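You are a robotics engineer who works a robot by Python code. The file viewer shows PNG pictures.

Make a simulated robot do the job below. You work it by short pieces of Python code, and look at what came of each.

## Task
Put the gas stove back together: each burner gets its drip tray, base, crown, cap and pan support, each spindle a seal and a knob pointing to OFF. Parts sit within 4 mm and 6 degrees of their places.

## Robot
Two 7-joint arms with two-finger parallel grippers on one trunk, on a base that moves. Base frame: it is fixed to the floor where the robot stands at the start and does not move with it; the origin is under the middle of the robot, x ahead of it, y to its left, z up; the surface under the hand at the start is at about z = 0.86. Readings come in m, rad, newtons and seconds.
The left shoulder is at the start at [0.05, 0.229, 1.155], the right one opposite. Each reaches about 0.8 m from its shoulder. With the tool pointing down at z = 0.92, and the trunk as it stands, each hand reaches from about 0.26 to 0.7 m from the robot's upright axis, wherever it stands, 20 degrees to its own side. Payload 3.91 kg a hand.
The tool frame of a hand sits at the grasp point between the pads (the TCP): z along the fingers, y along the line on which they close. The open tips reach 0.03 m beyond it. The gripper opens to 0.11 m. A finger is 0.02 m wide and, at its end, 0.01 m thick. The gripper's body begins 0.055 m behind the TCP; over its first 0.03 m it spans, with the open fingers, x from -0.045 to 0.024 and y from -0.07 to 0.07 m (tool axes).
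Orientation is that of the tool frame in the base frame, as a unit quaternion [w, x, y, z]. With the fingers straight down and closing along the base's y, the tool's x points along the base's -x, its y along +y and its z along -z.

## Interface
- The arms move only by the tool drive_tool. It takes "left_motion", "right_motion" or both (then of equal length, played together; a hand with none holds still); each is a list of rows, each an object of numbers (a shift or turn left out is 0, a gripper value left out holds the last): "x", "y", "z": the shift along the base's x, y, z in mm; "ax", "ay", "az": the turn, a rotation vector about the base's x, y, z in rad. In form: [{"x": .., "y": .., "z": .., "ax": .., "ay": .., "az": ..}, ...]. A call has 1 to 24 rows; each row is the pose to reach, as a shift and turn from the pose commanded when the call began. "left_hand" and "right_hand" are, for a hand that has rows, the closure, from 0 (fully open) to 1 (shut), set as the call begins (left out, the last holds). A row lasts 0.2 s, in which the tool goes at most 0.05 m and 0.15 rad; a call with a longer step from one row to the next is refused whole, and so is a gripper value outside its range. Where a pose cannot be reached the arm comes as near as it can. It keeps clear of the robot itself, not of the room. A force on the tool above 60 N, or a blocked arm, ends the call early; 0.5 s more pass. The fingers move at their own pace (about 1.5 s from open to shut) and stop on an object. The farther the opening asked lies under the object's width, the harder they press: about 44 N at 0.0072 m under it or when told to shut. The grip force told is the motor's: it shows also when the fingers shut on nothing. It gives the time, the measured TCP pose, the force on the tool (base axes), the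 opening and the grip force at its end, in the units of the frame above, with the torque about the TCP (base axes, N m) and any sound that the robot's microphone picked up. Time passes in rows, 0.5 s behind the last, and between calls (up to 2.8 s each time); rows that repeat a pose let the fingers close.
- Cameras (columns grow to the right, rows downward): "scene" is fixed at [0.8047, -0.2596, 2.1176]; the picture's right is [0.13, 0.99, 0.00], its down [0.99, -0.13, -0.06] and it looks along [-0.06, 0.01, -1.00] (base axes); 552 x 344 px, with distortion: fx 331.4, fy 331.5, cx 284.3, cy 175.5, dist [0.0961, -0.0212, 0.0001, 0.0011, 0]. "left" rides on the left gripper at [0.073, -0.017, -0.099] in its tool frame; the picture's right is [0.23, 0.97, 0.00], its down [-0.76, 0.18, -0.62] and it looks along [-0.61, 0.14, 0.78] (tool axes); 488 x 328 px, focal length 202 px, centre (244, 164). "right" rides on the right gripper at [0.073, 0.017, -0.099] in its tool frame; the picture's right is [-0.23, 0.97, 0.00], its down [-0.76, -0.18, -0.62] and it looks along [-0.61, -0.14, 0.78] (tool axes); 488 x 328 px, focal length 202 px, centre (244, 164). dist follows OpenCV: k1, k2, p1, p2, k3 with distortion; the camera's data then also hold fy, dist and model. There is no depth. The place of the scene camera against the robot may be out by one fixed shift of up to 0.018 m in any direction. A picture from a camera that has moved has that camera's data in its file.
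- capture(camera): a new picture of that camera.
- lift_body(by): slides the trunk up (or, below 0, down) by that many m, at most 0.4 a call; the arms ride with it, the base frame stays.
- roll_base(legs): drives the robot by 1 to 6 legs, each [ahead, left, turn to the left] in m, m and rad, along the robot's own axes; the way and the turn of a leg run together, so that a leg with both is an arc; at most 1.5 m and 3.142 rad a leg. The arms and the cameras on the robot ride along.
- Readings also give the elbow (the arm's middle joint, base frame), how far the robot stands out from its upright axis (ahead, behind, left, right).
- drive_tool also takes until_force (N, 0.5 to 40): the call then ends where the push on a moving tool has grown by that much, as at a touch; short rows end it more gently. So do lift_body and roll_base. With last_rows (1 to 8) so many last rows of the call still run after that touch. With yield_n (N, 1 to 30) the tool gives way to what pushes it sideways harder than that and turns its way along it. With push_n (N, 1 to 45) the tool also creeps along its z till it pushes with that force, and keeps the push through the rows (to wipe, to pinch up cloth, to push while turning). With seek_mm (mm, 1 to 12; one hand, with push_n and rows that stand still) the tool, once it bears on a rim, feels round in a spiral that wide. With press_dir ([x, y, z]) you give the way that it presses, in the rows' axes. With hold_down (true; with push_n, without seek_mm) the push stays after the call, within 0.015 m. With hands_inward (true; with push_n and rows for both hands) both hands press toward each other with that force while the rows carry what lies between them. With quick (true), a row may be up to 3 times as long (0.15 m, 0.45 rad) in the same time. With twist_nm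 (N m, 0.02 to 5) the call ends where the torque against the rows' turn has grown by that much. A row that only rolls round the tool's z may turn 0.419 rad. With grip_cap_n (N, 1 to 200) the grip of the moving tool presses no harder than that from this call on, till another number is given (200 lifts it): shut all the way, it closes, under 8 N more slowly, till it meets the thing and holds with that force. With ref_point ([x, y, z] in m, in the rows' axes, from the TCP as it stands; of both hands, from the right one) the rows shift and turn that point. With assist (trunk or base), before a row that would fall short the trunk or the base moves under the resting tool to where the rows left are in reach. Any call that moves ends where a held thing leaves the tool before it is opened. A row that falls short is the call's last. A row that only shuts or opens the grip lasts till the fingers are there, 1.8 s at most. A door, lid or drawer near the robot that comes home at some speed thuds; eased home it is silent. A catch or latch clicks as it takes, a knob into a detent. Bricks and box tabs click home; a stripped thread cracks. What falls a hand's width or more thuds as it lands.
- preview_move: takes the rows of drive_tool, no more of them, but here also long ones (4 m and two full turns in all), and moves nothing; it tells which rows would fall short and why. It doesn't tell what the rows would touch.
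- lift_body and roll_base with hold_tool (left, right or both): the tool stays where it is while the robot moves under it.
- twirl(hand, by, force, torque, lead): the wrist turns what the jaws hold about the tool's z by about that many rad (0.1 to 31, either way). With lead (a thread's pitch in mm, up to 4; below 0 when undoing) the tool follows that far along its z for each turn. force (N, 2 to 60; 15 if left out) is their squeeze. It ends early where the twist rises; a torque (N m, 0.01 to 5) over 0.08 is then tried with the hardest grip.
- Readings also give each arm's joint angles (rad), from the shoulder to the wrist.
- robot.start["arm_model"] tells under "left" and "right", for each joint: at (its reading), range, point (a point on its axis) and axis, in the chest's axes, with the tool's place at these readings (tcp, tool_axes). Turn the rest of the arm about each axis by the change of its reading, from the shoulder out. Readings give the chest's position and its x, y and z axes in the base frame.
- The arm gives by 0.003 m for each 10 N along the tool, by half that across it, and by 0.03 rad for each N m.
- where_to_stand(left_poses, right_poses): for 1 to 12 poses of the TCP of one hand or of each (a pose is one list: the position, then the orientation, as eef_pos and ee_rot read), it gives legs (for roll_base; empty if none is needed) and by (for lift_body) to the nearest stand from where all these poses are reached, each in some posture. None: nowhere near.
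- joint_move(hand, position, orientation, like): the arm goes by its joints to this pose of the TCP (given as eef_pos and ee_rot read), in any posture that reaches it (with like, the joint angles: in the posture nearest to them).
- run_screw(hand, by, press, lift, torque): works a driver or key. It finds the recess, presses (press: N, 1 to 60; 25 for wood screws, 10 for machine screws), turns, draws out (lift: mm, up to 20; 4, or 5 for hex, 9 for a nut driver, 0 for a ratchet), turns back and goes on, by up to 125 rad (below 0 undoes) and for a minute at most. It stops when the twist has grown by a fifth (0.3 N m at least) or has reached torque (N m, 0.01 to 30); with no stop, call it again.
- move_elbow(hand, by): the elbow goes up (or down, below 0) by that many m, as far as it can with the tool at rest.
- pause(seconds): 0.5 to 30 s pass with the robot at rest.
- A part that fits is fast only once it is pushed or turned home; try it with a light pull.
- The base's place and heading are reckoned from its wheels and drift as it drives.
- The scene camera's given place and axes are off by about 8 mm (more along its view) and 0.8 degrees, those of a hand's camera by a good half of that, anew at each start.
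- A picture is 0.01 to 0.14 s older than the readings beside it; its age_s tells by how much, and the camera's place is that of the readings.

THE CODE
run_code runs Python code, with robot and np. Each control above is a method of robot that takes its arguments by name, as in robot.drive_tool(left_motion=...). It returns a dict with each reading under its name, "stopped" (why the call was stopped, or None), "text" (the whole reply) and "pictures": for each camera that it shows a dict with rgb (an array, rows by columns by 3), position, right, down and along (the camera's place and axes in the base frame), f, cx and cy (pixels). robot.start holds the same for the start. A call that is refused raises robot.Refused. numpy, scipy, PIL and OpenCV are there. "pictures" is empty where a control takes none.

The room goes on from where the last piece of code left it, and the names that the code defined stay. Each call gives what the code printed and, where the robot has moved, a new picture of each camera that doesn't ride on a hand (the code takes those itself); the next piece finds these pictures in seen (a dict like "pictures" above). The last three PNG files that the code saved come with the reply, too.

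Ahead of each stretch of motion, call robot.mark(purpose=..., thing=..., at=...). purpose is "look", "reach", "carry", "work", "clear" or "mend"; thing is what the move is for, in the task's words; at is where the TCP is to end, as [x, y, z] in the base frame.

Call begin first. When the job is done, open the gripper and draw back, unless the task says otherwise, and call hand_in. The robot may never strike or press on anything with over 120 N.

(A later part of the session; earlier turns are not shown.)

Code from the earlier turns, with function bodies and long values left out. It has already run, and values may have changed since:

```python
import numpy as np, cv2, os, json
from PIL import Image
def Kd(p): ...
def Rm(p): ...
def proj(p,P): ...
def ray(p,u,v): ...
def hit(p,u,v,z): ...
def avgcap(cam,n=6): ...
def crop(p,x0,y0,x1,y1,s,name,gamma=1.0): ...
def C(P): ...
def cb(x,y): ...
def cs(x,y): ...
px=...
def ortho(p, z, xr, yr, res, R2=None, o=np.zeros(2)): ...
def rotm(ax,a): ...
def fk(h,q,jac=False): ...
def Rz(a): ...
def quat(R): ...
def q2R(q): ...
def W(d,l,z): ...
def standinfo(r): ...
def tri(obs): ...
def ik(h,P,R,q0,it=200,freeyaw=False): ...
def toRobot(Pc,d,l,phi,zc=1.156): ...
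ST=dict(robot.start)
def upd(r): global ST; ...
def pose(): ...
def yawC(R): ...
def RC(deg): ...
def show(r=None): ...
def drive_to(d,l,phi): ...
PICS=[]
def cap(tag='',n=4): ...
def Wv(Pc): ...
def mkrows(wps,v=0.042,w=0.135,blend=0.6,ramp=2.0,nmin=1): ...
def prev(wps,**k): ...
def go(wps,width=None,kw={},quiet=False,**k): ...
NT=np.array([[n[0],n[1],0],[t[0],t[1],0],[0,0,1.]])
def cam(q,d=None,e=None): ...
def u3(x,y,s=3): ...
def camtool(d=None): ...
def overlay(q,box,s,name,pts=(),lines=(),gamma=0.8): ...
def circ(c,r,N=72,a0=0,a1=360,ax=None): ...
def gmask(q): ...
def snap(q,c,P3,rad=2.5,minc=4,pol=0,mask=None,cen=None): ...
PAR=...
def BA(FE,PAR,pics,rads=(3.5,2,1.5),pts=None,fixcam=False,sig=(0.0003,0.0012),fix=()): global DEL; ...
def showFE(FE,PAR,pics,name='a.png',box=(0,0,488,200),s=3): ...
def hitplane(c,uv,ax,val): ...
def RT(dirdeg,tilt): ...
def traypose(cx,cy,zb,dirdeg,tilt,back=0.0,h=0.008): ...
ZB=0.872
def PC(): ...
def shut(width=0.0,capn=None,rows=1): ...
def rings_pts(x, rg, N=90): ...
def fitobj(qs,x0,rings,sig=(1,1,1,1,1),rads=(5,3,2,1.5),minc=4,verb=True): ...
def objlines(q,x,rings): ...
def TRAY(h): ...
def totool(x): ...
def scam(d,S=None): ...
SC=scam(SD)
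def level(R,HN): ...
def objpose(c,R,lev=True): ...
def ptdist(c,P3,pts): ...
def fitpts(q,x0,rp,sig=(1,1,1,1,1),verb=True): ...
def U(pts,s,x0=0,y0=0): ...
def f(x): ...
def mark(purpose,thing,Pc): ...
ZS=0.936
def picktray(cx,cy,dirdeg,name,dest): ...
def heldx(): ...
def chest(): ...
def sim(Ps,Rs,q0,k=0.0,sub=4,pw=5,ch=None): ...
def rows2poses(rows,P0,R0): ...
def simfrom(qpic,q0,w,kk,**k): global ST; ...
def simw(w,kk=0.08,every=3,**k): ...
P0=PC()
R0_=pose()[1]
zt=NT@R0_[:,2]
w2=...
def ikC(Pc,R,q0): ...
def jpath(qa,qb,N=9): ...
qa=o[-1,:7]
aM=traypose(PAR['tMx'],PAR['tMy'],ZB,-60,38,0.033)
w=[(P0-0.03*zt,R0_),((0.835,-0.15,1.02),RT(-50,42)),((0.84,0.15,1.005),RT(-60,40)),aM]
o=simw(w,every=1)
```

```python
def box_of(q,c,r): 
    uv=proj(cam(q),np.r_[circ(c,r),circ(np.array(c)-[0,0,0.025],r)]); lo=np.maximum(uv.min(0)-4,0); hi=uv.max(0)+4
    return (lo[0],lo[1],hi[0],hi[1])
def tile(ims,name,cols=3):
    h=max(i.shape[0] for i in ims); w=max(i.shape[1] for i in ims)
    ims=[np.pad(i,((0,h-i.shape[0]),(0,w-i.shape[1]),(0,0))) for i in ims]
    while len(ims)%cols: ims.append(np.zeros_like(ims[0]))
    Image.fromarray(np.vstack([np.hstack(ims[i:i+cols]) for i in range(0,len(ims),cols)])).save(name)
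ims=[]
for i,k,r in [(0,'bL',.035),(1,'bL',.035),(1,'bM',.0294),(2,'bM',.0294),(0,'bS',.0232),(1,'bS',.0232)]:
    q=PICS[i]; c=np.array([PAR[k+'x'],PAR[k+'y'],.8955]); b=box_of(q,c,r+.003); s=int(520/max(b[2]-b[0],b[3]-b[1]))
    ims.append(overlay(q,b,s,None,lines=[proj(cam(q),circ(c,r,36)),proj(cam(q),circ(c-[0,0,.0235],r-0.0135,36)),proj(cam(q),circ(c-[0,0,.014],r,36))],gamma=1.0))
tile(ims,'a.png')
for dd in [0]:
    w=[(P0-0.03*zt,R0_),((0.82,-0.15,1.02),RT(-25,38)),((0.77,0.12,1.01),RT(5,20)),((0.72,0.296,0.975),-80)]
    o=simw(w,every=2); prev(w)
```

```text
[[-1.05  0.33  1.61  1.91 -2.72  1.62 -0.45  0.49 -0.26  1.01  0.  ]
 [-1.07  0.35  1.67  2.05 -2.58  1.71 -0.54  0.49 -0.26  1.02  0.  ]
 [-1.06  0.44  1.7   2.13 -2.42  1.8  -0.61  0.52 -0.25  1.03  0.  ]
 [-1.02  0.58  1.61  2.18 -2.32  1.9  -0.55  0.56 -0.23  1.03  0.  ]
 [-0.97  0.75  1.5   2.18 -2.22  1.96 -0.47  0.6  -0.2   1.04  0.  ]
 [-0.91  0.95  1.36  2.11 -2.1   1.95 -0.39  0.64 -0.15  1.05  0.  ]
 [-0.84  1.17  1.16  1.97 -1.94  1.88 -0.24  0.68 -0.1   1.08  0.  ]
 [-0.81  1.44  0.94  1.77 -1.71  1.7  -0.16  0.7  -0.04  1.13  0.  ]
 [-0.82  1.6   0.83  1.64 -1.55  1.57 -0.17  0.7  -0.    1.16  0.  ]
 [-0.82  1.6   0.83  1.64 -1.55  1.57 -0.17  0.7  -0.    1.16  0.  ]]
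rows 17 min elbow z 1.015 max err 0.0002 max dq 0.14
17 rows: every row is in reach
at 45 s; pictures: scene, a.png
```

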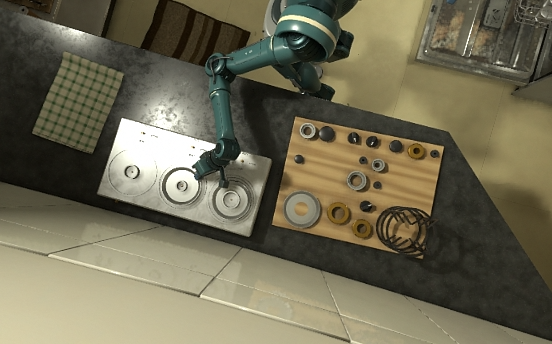

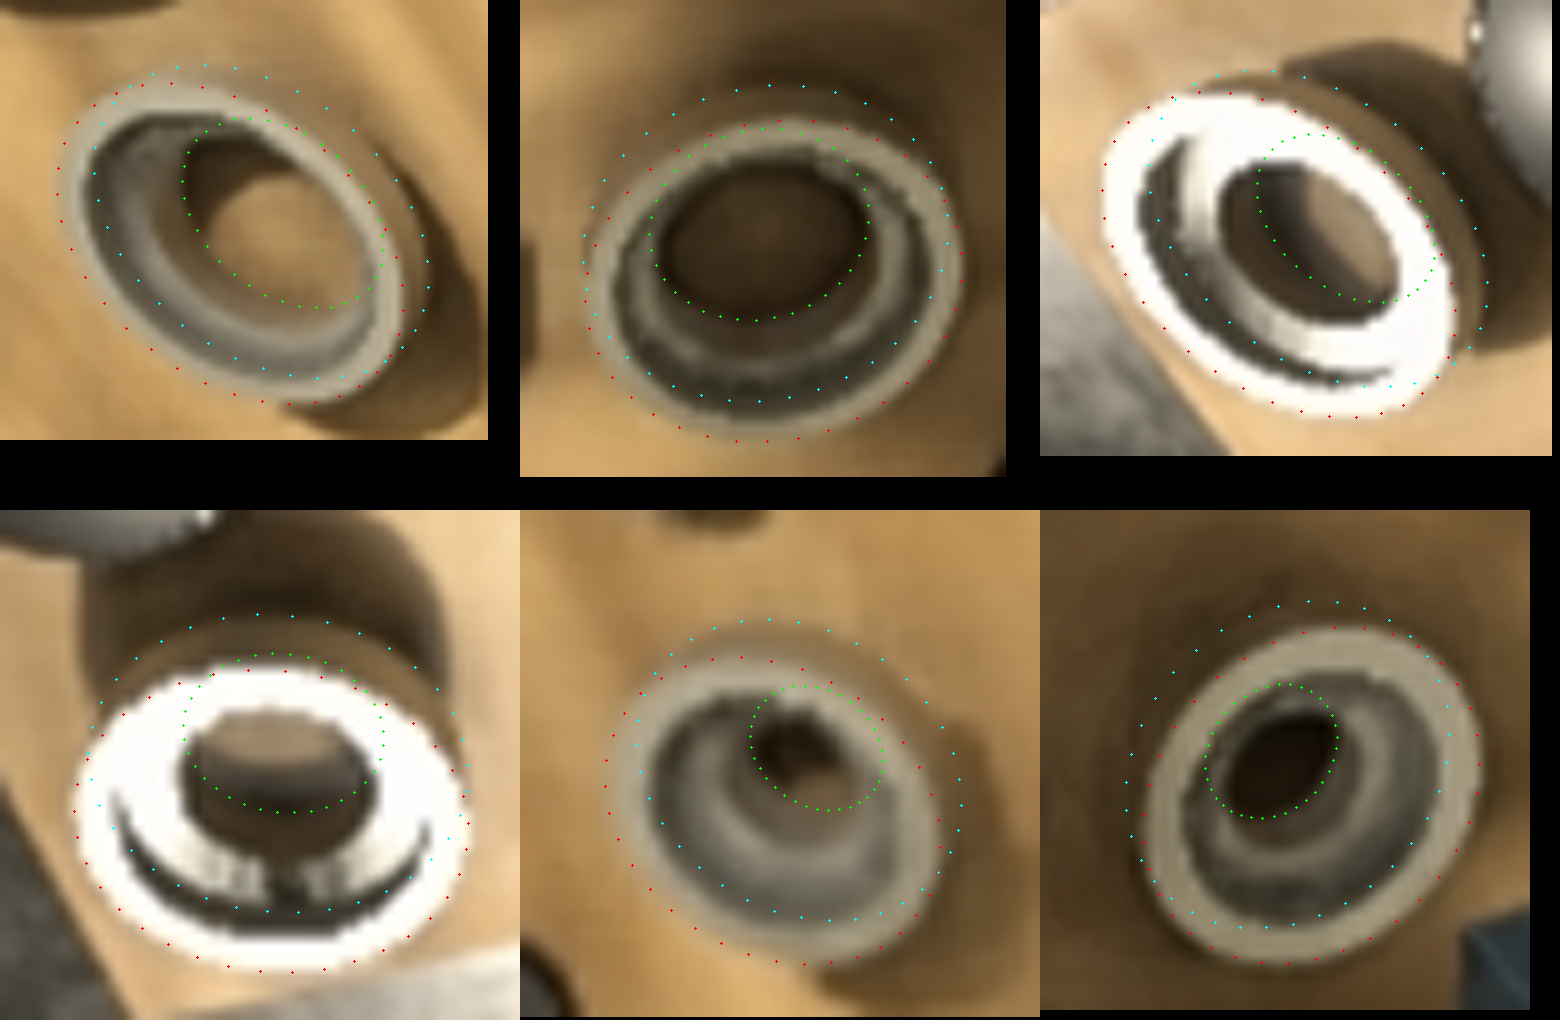

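```python
Z0=dict(x=0,y=0,z=0,ax=0,ay=0,az=0)
def gorel(wps,width,**k):
    rows=[Z0]+mkrows(wps,**k); assert len(rows)<=24
    r=upd(robot.drive_tool(right_motion=rows,right_hand=float(np.clip(1-width/0.11,0,1)))); show(); return r
def elbow(): return C(np.array(ST['right_elbow'])).round(3)
mark('clear','small drip tray',P0-0.04*zt)
gorel([(P0-0.04*zt,R0_)],0.008,v=0.025)
mark('reach','large burner base',(0.72,0.296,0.912))
w=[((0.81,-0.12,1.02),RT(-25,36)),((0.77,0.12,1.01),RT(5,20)),((0.72,0.296,0.965),-80)]
o=simw(w,every=0); r=prev(w)
if 'every row' in r['text']:
    go(w,width=0.092); print(elbow())
    p=cap('baseL pre')
    BL=[(0.0235,0.0347,0),(0.0235,0.030,0)]
    overlay(p,(0,0,488,240),3,'a.png',lines=objlines(p,np.array([PAR['bLx'],PAR['bLy'],ZB,0,0]),BL))
```

```text
t 46.7 stop None C [ 0.8254 -0.2241  0.994 ] yaw -135.4 tilt [ 28.25 -28.82] F [0.8, 0.3, -0.9] T [0.0, -0.01, 0.0] w 0.0073 0.0 q [-1.073, 0.333, 1.642, 1.99, -2.698, 1.71, -0.422]
rows 16 min elbow z 1.021 max err 0.0002 max dq 0.14
16 rows: every row is in reach
t 50.3 stop None C [0.7217 0.2962 0.9683] yaw -80.4 tilt [ 0.25 -0.27] F [0.7, 0.7, 0.6] T [0.02, -0.03, 0.04] w 0.0921 0.1 q [-0.836, 1.602, 0.817, 1.637, -1.553, 1.553, -0.171]
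[ 0.703 -0.004  1.164]
at 50 s; pictures: scene, a.png
```

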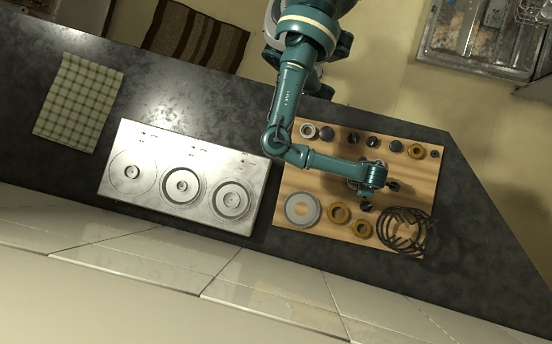

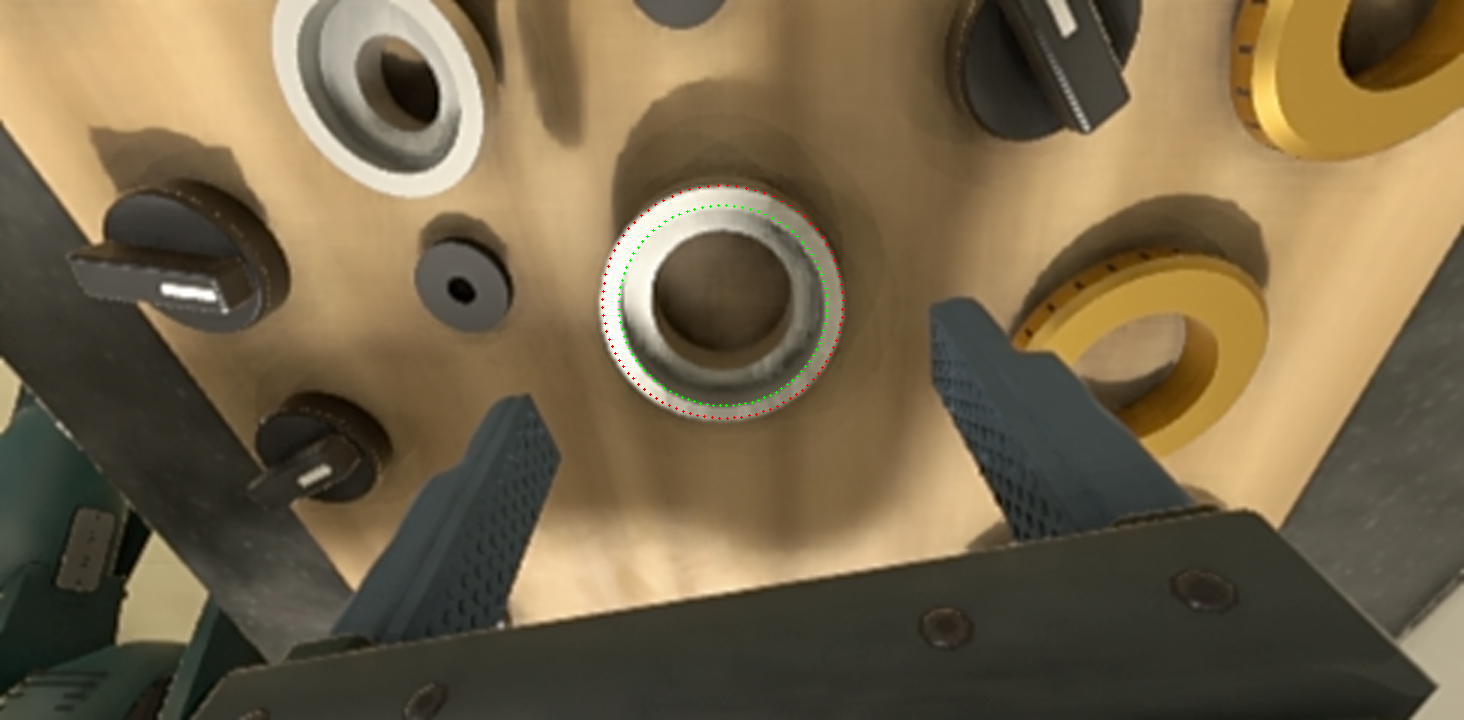

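```python
r=upd(robot.move_elbow(hand='right',by=0.14)); show(); print(elbow())
p=cap('baseL pre2')
BL=[(0.0235,0.0347,-1),(0.0235,0.030,0)]
x=fitobj([PICS[-2],p],[PAR['bLx'],PAR['bLy'],ZB],BL[:1],sig=(1,1,0.0003,1e-5,1e-5),rads=(2,1.5))
overlay(p,(185,45,300,155),9,'a.png',lines=objlines(p,x,BL+[(0.0135,0.030,0),(0.0135,0.021,0),(0,0.021,0)]))
print(ST['text'])
```

```text
t 52.5 stop None C [0.7223 0.296  0.9683] yaw -80.1 tilt [-0.05  0.16] F [-0.2, -0.1, 0.2] T [0.01, 0.01, -0.02] w 0.0921 0.1 q [-0.298, 2.105, -0.225, 1.637, -1.019, 1.044, -0.328]
[0.664 0.036 1.299]
fit [719.6 295.8 873. ] tilt [-0.  0.] sd [0.1 0.1 0.2] [0. 0.] n 180 med 0.31
t: 52.5
left_eef_pos: [0.2477, 0.3114, 1.1642]
left_ee_rot: [0.0, -0.517, 0.856, 0.0]
left_force: [0.8, 0.7, -0.9]
left_torque: [-0.03, 0.02, -0.01]
left_gripper_width: 0.1099
left_gripper_force: 0.0
left_joint angles: [1.916, 0.48, -1.368, 1.698, -1.204, 1.878, -1.834]
left_elbow: [-0.0318, 0.3555, 1.256]
right_eef_pos: [0.7806, -0.0048, 0.9683]
right_ee_rot: [-0.001, 0.781, 0.624, 0.001]
right_force: [-0.2, -0.1, 0.2]
right_torque: [0.01, 0.01, -0.02]
right_gripper_width: 0.0921
right_gripper_force: 0.1
right_joint angles: [-0.298, 2.105, -0.225, 1.637, -1.019, 1.044, -0.328]
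right_elbow: [0.6267, -0.2227, 1.2991]
trunk travel left (down, up): [-0.376, 0.127]
robot x, y, heading: [0.1356, -0.0868, 1.08]
stands out: [0.478, 0.295, 0.418, 0.595]
chest position: [0.1344, -0.0898, 1.1577]
chest axes: [[0.4674, 0.884, 0.0002], [-0.884, 0.4674, 0.0001], [0.0, -0.0003, 1.0]]
at 52 s; pictures: scene, a.png
```

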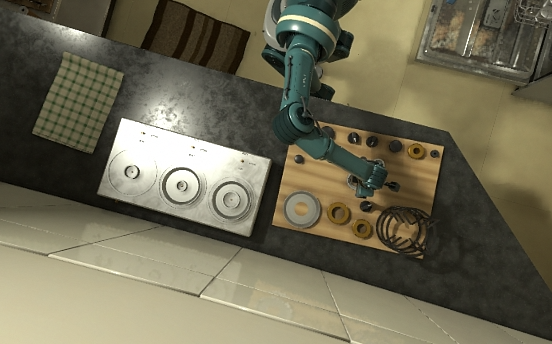

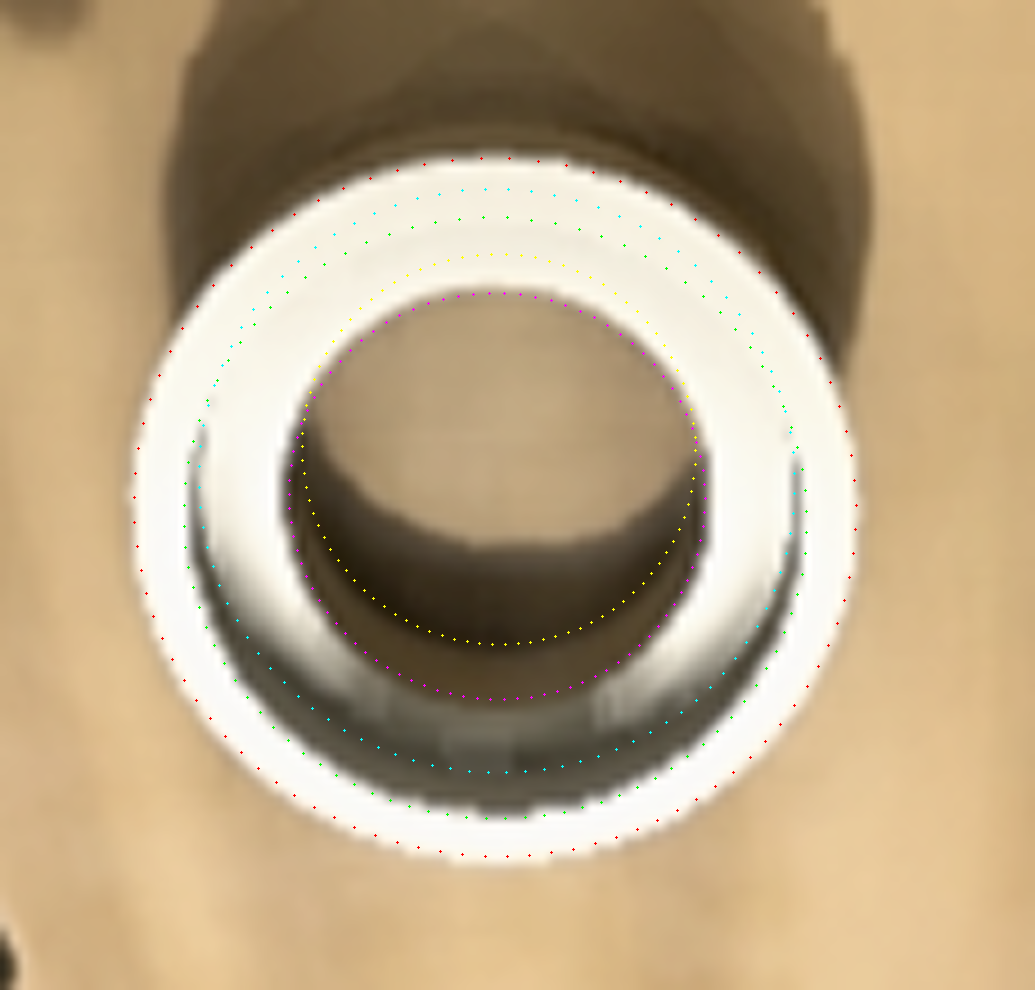

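```python
def goif(w,width=None,kw={},**k):
    o=simw(w,every=0,**k); r=prev(w,**k)
    assert 'every row' in r['text'] and o[:,10].max()<0.004 and o[:,9].min()>1.0, 'path'
    return go(w,width=width,kw=kw,**k)
go([((x[0],x[1],0.935),-80),((x[0],x[1],0.9125),-80)],v=0.022)
shut(0.0)
P,R=pose(); print('grasp offset',np.array([x[0],x[1],ZB])-PC())
HO=np.array([0,0,PC()[2]-ZB]); HN=(NT@R).T@np.array([0,0,1.])
mark('carry','large burner base',(0.906,-0.121,0.981))
BLc=np.array([0.9062,-0.1208])
w=[((x[0],x[1],0.98),-80),((0.79,0.14,1.035),-90),((0.89,-0.08,1.035),-100),((BLc[0],BLc[1],1.025),-100)]
goif(w); print(elbow())
p=cap('baseL hover')
xh=fitobj(p,heldx(),[(0.024,0.035,0),(0.024,0.030,0)],sig=(1,1,0.0005,0.01,0.01),rads=(3,2,1.5)); print(heldx().round(4))
NL=[(0.016,0.0304,0),(0.016,0.026,0),(0.0132,0.0686,0),(0.002,0.085,0)]
overlay(p,(100,0,400,200),5,'a.png',lines=objlines(p,xh,[(0.024,0.035,0),(0.024,0.030,0)])+objlines(p,np.r_[BLc,ZS,0,0],NL),gamma=1.2)
```

```text
t 53.9 stop None C [0.7179 0.2971 0.91  ] yaw -80.1 tilt [0.06 0.1 ] F [0.5, -0.5, -0.2] T [0.01, 0.01, 0.03] w 0.0921 0.0 q [-0.482, 2.054, -0.154, 1.63, -1.082, 0.927, -0.286]
t 55.0 stop None C [0.7177 0.2971 0.9101] yaw -80.1 tilt [0.06 0.1 ] F [0.0, 0.8, -0.2] T [0.01, -0.02, 0.0] w 0.0687 44.0 q [-0.482, 2.054, -0.155, 1.63, -1.082, 0.925, -0.284]
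grasp offset [ 0.00183991 -0.00130254 -0.0381    ]
rows 15 min elbow z 1.278 max err 0.0002 max dq 0.19
15 rows: every row is in reach
t 58.5 stop None C [ 0.9065 -0.1217  1.0236] yaw -100.0 tilt [0.23 0.11] F [-0.2, 0.3, -0.2] T [-0.03, 0.02, -0.03] w 0.0687 44.3 q [0.784, 2.313, -1.607, 1.161, -0.81, 1.251, -1.204]
[ 0.618 -0.162  1.293]
fit [ 905.9 -123.   984.7] tilt [ 0.5 -0.6] sd [0.2 0.3 0.3] [0.4 0.4] n 77 med 0.21
[ 0.9066 -0.1216  0.9855  0.0006 -0.0026]
at 58 s; pictures: scene, a.png
```

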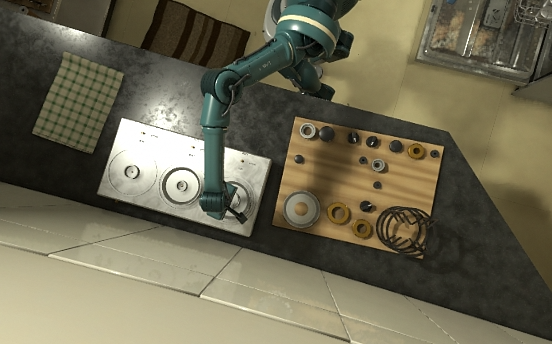

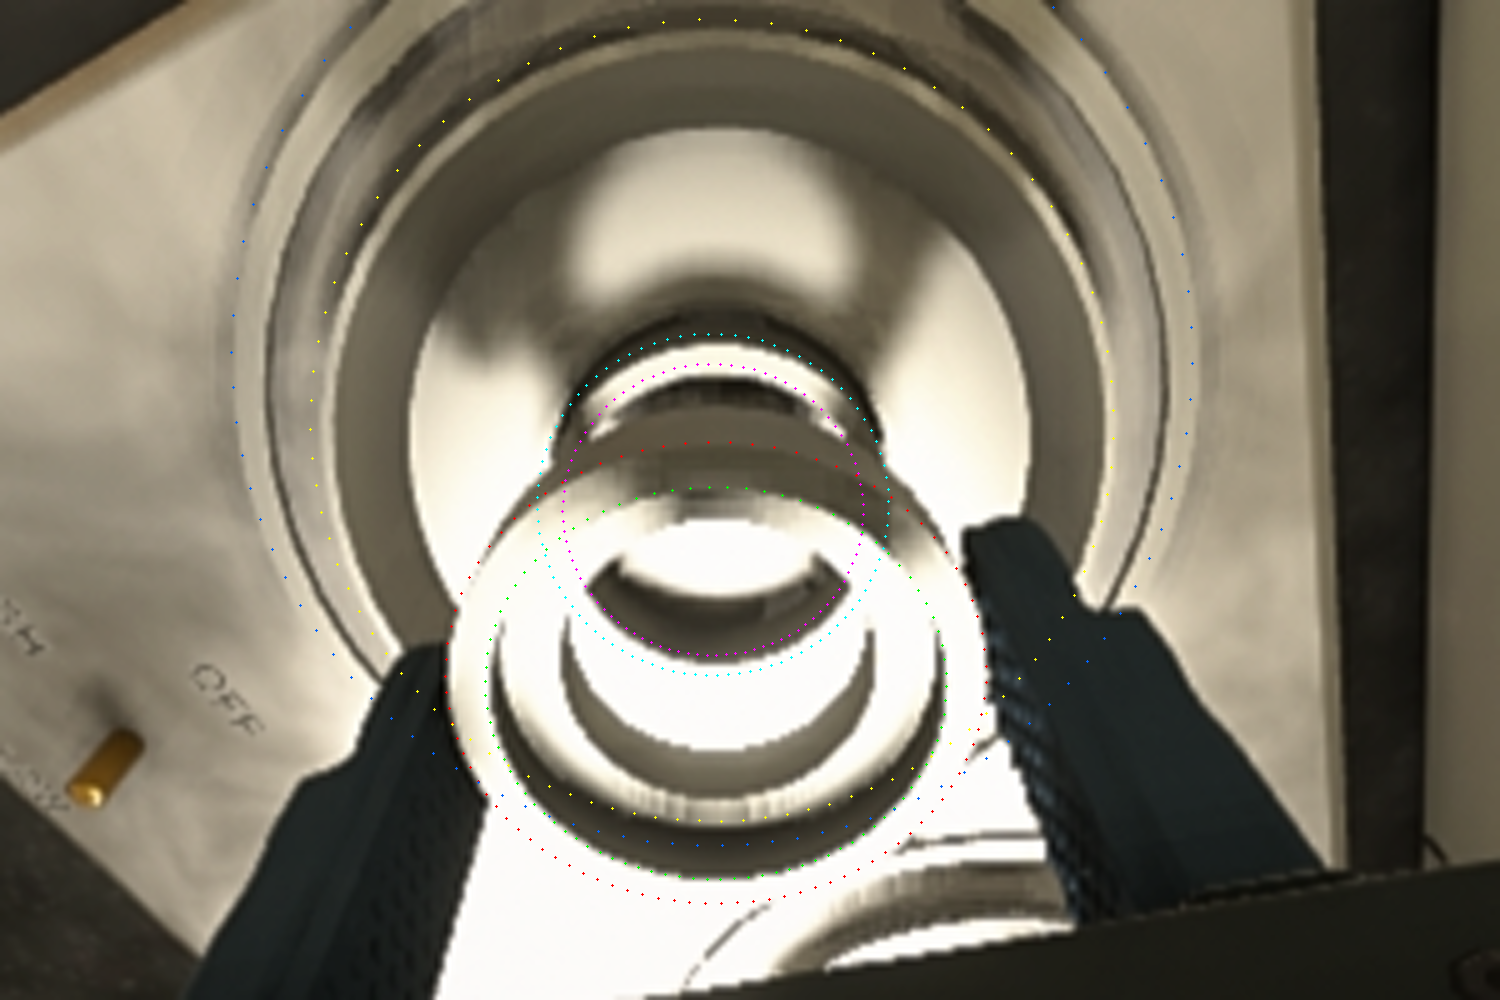

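```python
rp=[((0.016,0.0304,0),U([(590,405),(640,362),(715,343),(790,360),(845,402)],5,100)),((0.016,0.026,0),U([(610,418),(660,385),(718,375),(775,385),(820,412),(595,595),(650,645),(720,663),(790,645),(845,592)],5,100))]
xn=fitpts(p,np.r_[BLc,ZS],rp,sig=(1,1,0.0005,1e-5,1e-5))
xn2=fitobj(p,xn,[(0.016,0.0304,-1,40,140),(0.016,0.026,1,45,135),(0.016,0.026,1,225,315)],sig=(1,1,0.0005,1e-5,1e-5),rads=(1.5,1.2))
xr=fitobj(p,np.r_[BLc,ZS],[(0.0012,0.0569,0)],sig=(1,1,0.0005,1e-5,1e-5),rads=(3,2))
overlay(p,(190,50,300,190),8,'a.png',lines=objlines(p,xn2,NL[:2]),gamma=1.2)
overlay(p,(90,115,170,175),16,'b.png',gamma=1.2)
```

```text
fit [ 906.5 -122.8  935.8] tilt [-0. -0.] res [ 0.8 -0.2 -0.4  0.1  0.7 -0.3 -0.2  0.1 -0.  -0.1  0.4  0.2 -0.2 -0.1  0.3]
fit [ 906.4 -122.3  936.9] tilt [-0.  0.] sd [0.1 0.1 0.2] [0. 0.] n 234 med 0.13
fit [ 906.8 -122.6  935.7] tilt [ 0. -0.] sd [0.2 0.2 0.4] [0. 0.] n 67 med 0.19
at 58 s; pictures: a.png, b.png
```

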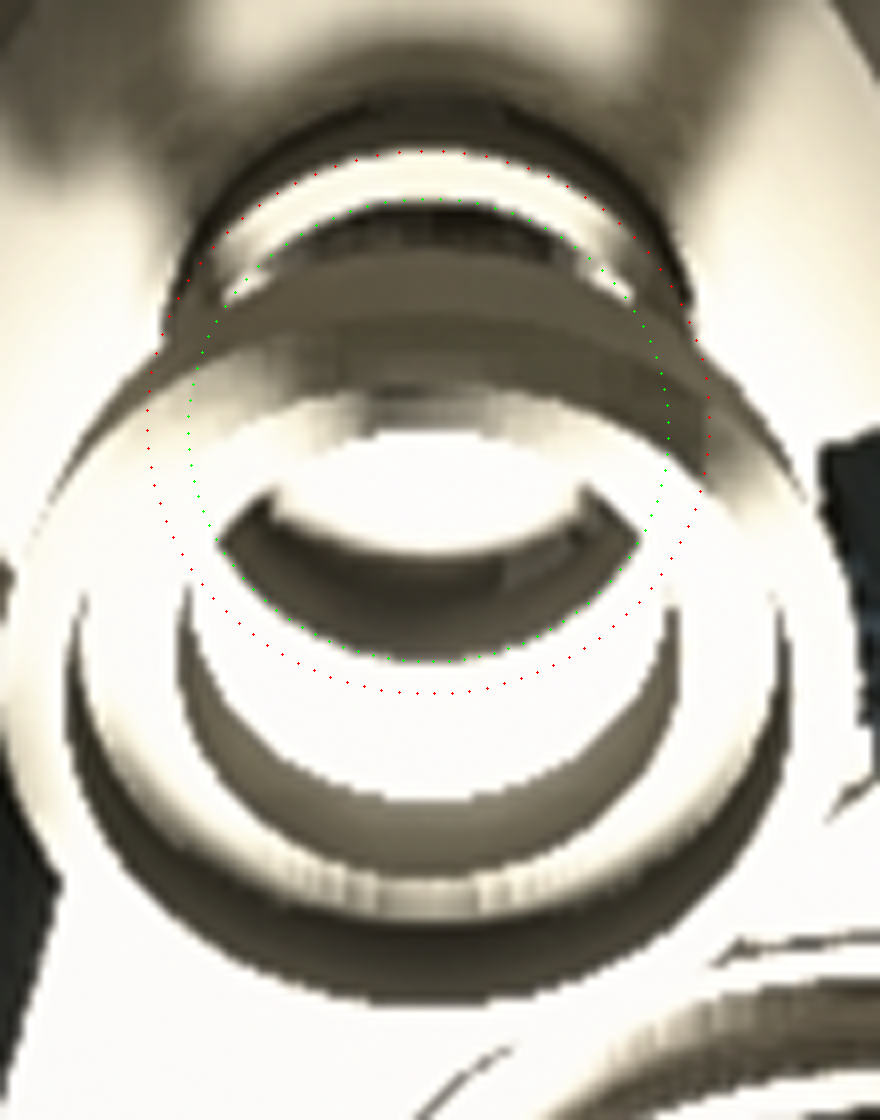

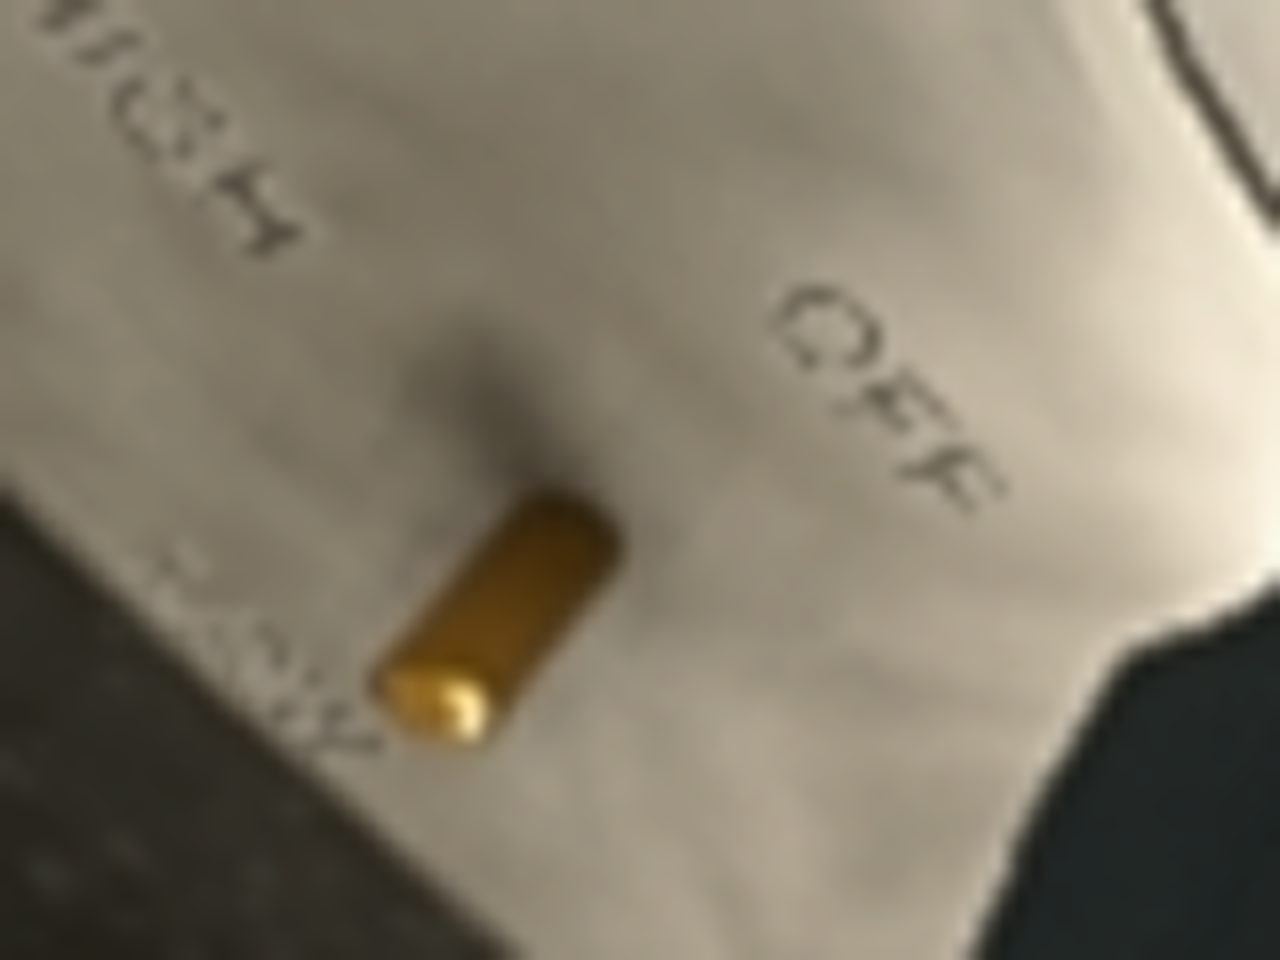

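```python
HO,HN=totool(np.r_[xh[:3],0,0])
d=np.array([0.9064,-0.1225])-xh[:2]; P0=PC()
go([((P0[0]+d[0],P0[1]+d[1],1.005),-100),((P0[0]+d[0],P0[1]+d[1],0.972),-100)],kw=dict(until_force=4),v=0.006)
print('base at',heldx().round(4))
p=cap('baseL down')
overlay(p,(100,0,400,200),4,'a.png',lines=objlines(p,heldx(),[(0.024,0.035,0),(0.024,0.030,0)])+objlines(p,np.r_[0.9064,-0.1225,ZS,0,0],NL),gamma=1.2)
```

```text
t 61.4 stop stopped in row 11 (right hand): the force on the tool changed by as much as was asked; the commanded pose now lies on the row's line, as far along as the tool got C [ 0.9086 -0.121   0.979 ] yaw -100.1 tilt [-0.23 -0.11] F [0.4, 0.4, 1.3] T [0.03, -0.01, 0.01] w 0.0687 43.5 q [0.836, 2.251, -1.702, 1.162, -0.815, 1.168, -1.201]
base at [ 0.9077 -0.1225  0.9401 -0.0037  0.0081]
at 61 s; pictures: scene, a.png
```

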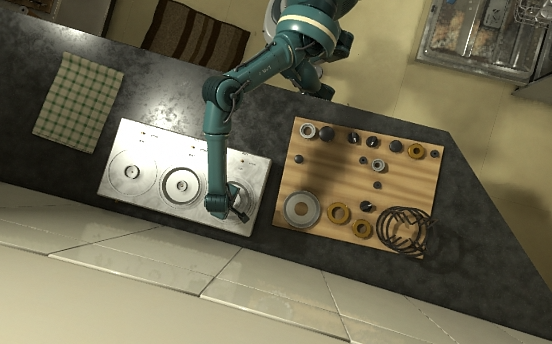

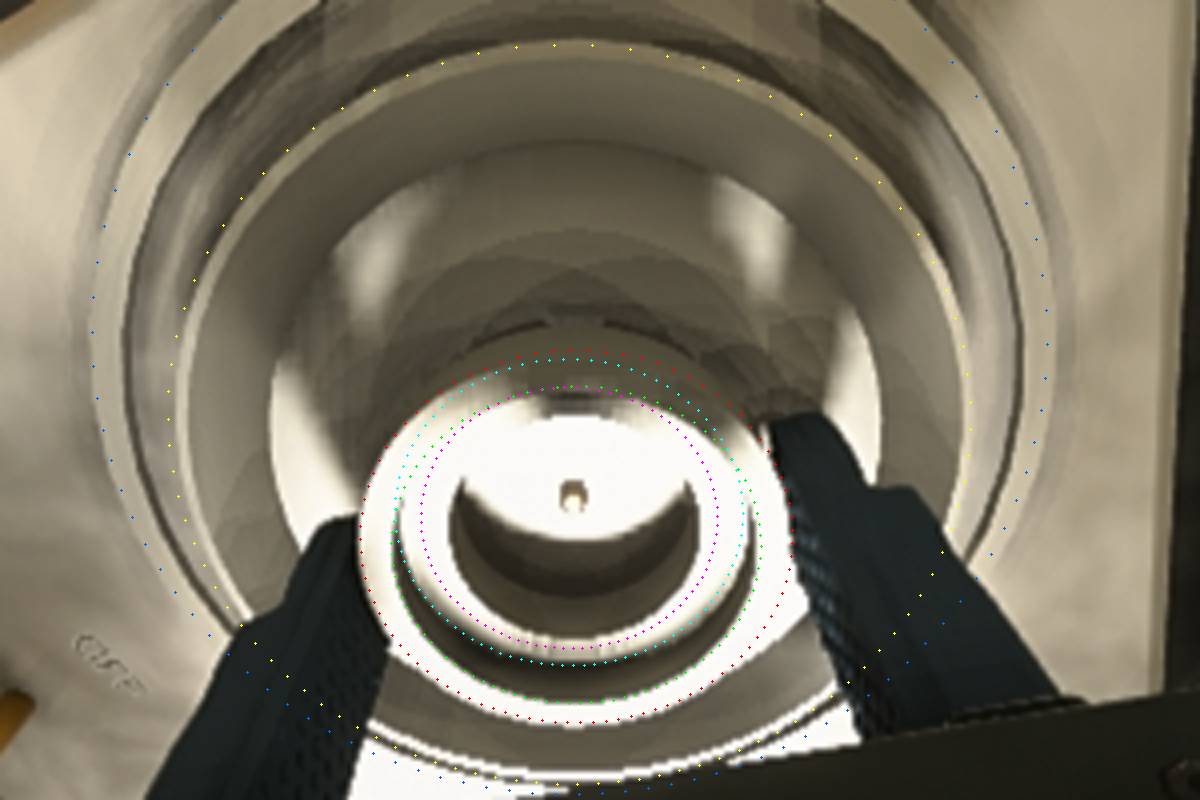

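```python
P0=PC()
mark('clear','large burner base',P0+[0,0,0.05])
gorel([(P0+[0,0.005,0.05],-100)],0.104,v=0.03)
p=cap('baseL seated')
BL=[(0.024,0.0348,0),(0.024,0.030,0)]
xb=fitobj(p,[0.9066,-0.1225,0.940],BL,sig=(1,1,0.001,0.01,0.01),rads=(3,2,1.5))
overlay(p,(0,0,488,240),3,'a.png',lines=objlines(p,xb,BL),gamma=1.2)
def tag(s): return [q for q in PICS if q['tag']==s][-1]
for k in ['crownL','crownM','crownS','capL','capM','capS','seal1','seal2','seal3','knob1','knob2','knob3']: print(k,hit(SC,*cb(*px[k]),0.888 if 'cr' in k else 0.88).round(4))
print(tri([(cam(PICS[0]),u3(358,385,8)+[0,50]),(cam(tag('baseL pre')),u3(1146,372))]))
print(tri([(cam(PICS[0]),u3(717,450)),(cam(tag('trayS pre')),u3(568,87))]))
```

```text
t 63.2 stop None C [ 0.9076 -0.1161  1.0288] yaw -100.1 tilt [-0.23 -0.11] F [0.3, 0.2, -0.4] T [0.02, -0.06, 0.02] w 0.1043 0.0 q [0.763, 2.302, -1.585, 1.147, -0.801, 1.271, -1.199]
fit [ 907.3 -122.9  939.4] tilt [0. 0.] sd [0.2 0.3 0.5] [0.5 0.5] n 82 med 0.14
crownL [0.8515 0.2624 0.888 ]
crownM [0.8824 0.3578 0.888 ]
crownS [0.5578 0.4755 0.888 ]
capL [0.5778 0.1474 0.88  ]
capM [0.5567 0.4034 0.88  ]
capS [0.6968 0.0713 0.88  ]
seal1 [0.638  0.3019 0.88  ]
seal2 [0.7132 0.3748 0.88  ]
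seal3 [0.5479 0.5437 0.88  ]
knob1 [0.5672 0.2467 0.88  ]
knob2 [0.5633 0.3155 0.88  ]
knob3 [0.8009 0.3536 0.88  ]
(array([0.86209831, 0.25960679, 0.8782321 ]), [array([-0.2,  0. ]), array([-0.2, -0.1])])
(array([0.55967907, 0.47914772, 0.88491061]), [array([-0.,  0.]), array([-0.1, -0. ])])
at 63 s; pictures: scene, a.png
```

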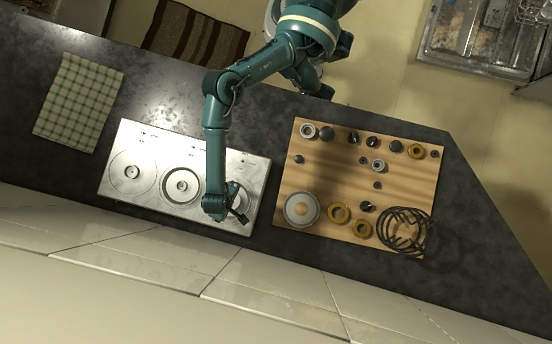

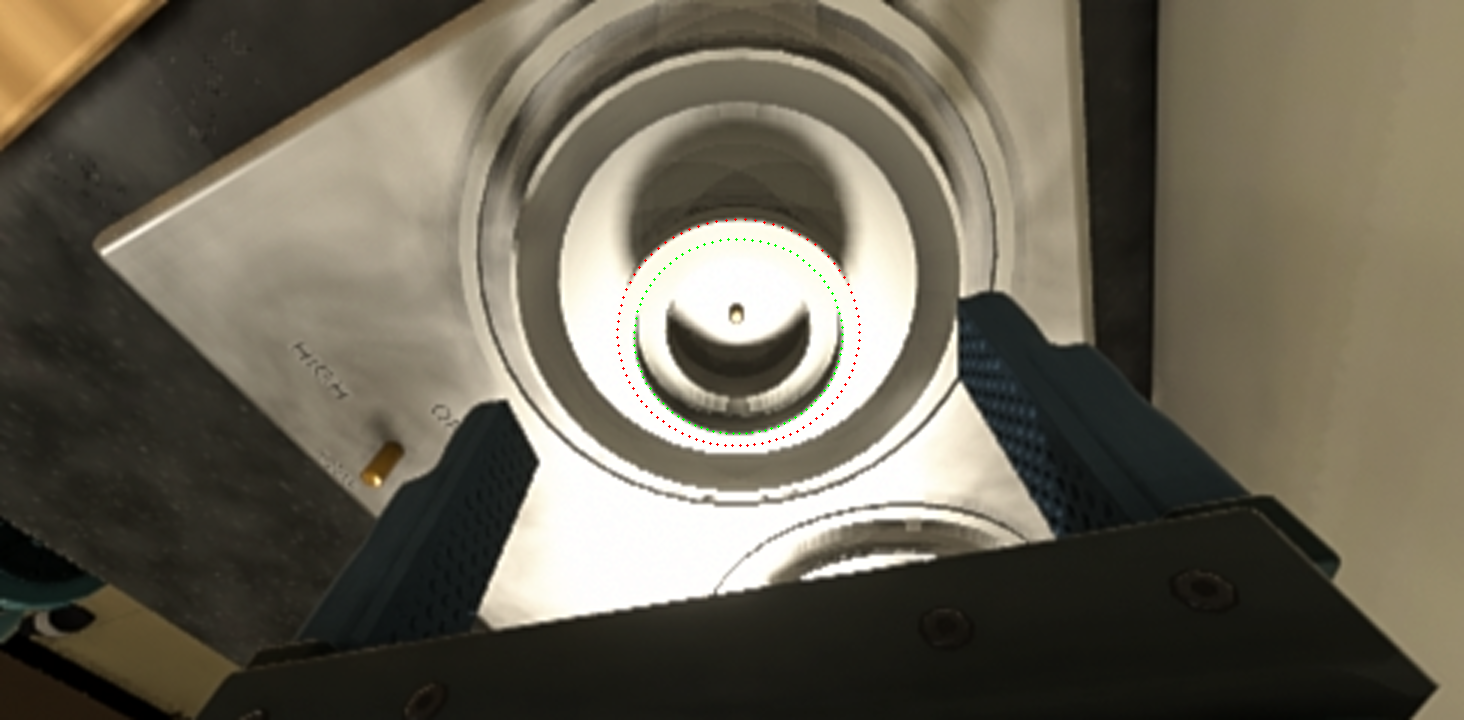

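```python
SEAT={'L':xb[:3].copy()}
mark('reach','large burner crown',(0.853,0.264,0.908))
goif([((0.88,0.05,1.03),-92),((0.853,0.24,1.0),-82),((0.853,0.264,0.96),-80)],blend=0.8); print(elbow())
p=cap('crownL pre')
CL=[(0.017,0.0215,0),(0.017,0.039,0)]
overlay(p,(0,0,488,240),3,'a.png',lines=objlines(p,np.array([0.853,0.264,ZB,0,0]),CL))
```

```text
rows 12 min elbow z 1.227 max err 0.0008 max dq 0.27
12 rows: every row is in reach
t 66.1 stop None C [0.8526 0.2634 0.9585] yaw -79.7 tilt [0.01 0.26] F [-0.8, -0.2, -0.3] T [-0.04, 0.0, -0.06] w 0.1043 0.1 q [-0.401, 1.841, -0.03, 1.148, -1.145, 1.285, -0.703]
[0.695 0.021 1.223]
at 66 s; pictures: scene, a.png
```

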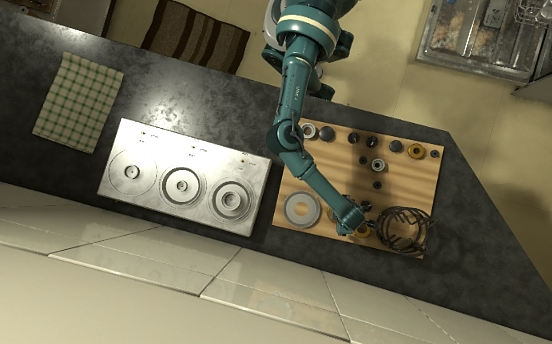

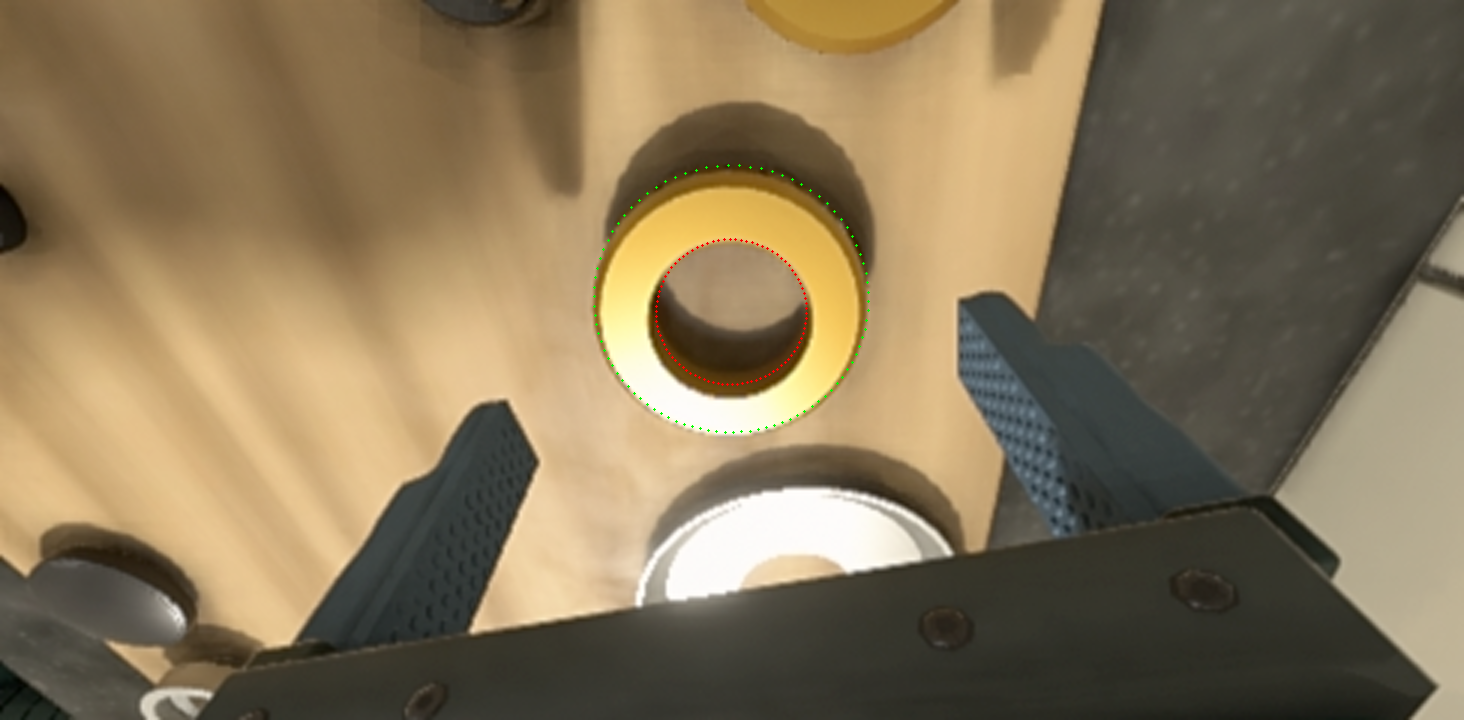

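```python
ip=len(PICS)-1; ib=[i for i,q in enumerate(PICS) if q['tag']=='baseL pre2'][0]
PC2=dict(x=.853,y=.2625,z=.889,rh=.0232,rt=.0368)
FEc=[(('x','y','z','rh'),(0.5,0.3,-0.8),[0,ip,ib]),(('x','y','z','rt'),(-.5,-.5,0),[ip])]
OB=BA(FEc,PC2,[0,ip,ib],rads=(4,3,2,1.5),fixcam=True)
xc=np.array([PC2['x'],PC2['y'],PC2['z'],0,0])
CR=[(0,PC2['rh'],0),(0,PC2['rt'],0),(-0.002,0.039,0),(-0.010,0.039,0),(ZB-PC2['z'],PC2['rh'],0)]
ims=[]
for i in [0,ib,ip]:
    q=PICS[i]; b=box_of(q,xc[:3],0.042); s=int(760/max(b[2]-b[0],b[3]-b[1])); ims.append(overlay(q,b,s,None,lines=objlines(q,xc,CR),gamma=0.9))
q=tag('trayS pre'); ims.append(overlay(q,(120,0,240,95),6,None))
tile(ims,'a.png',2)
```

```text
cost 7.2 226 DEL [-5.19 -0.69  1.64  2.73 -0.01 -2.66] sd [4. 4. 4. 7. 7. 7.]
{'x': (852.5, 0.4), 'y': (261.7, 0.4), 'z': (889.5, 0.7), 'rh': (23.8, 0.1), 'rt': (36.9, 0.2)}
{0: [0.0, -0.0, 0.0, -0.1, -0.1, -0.1], 17: [0.1, 0.2, -0.1, 0.5, -0.4, 0.0], 13: [-0.1, -0.1, 0.0, -0.5, 0.3, -0.4]}
at 66 s; pictures: a.png
```

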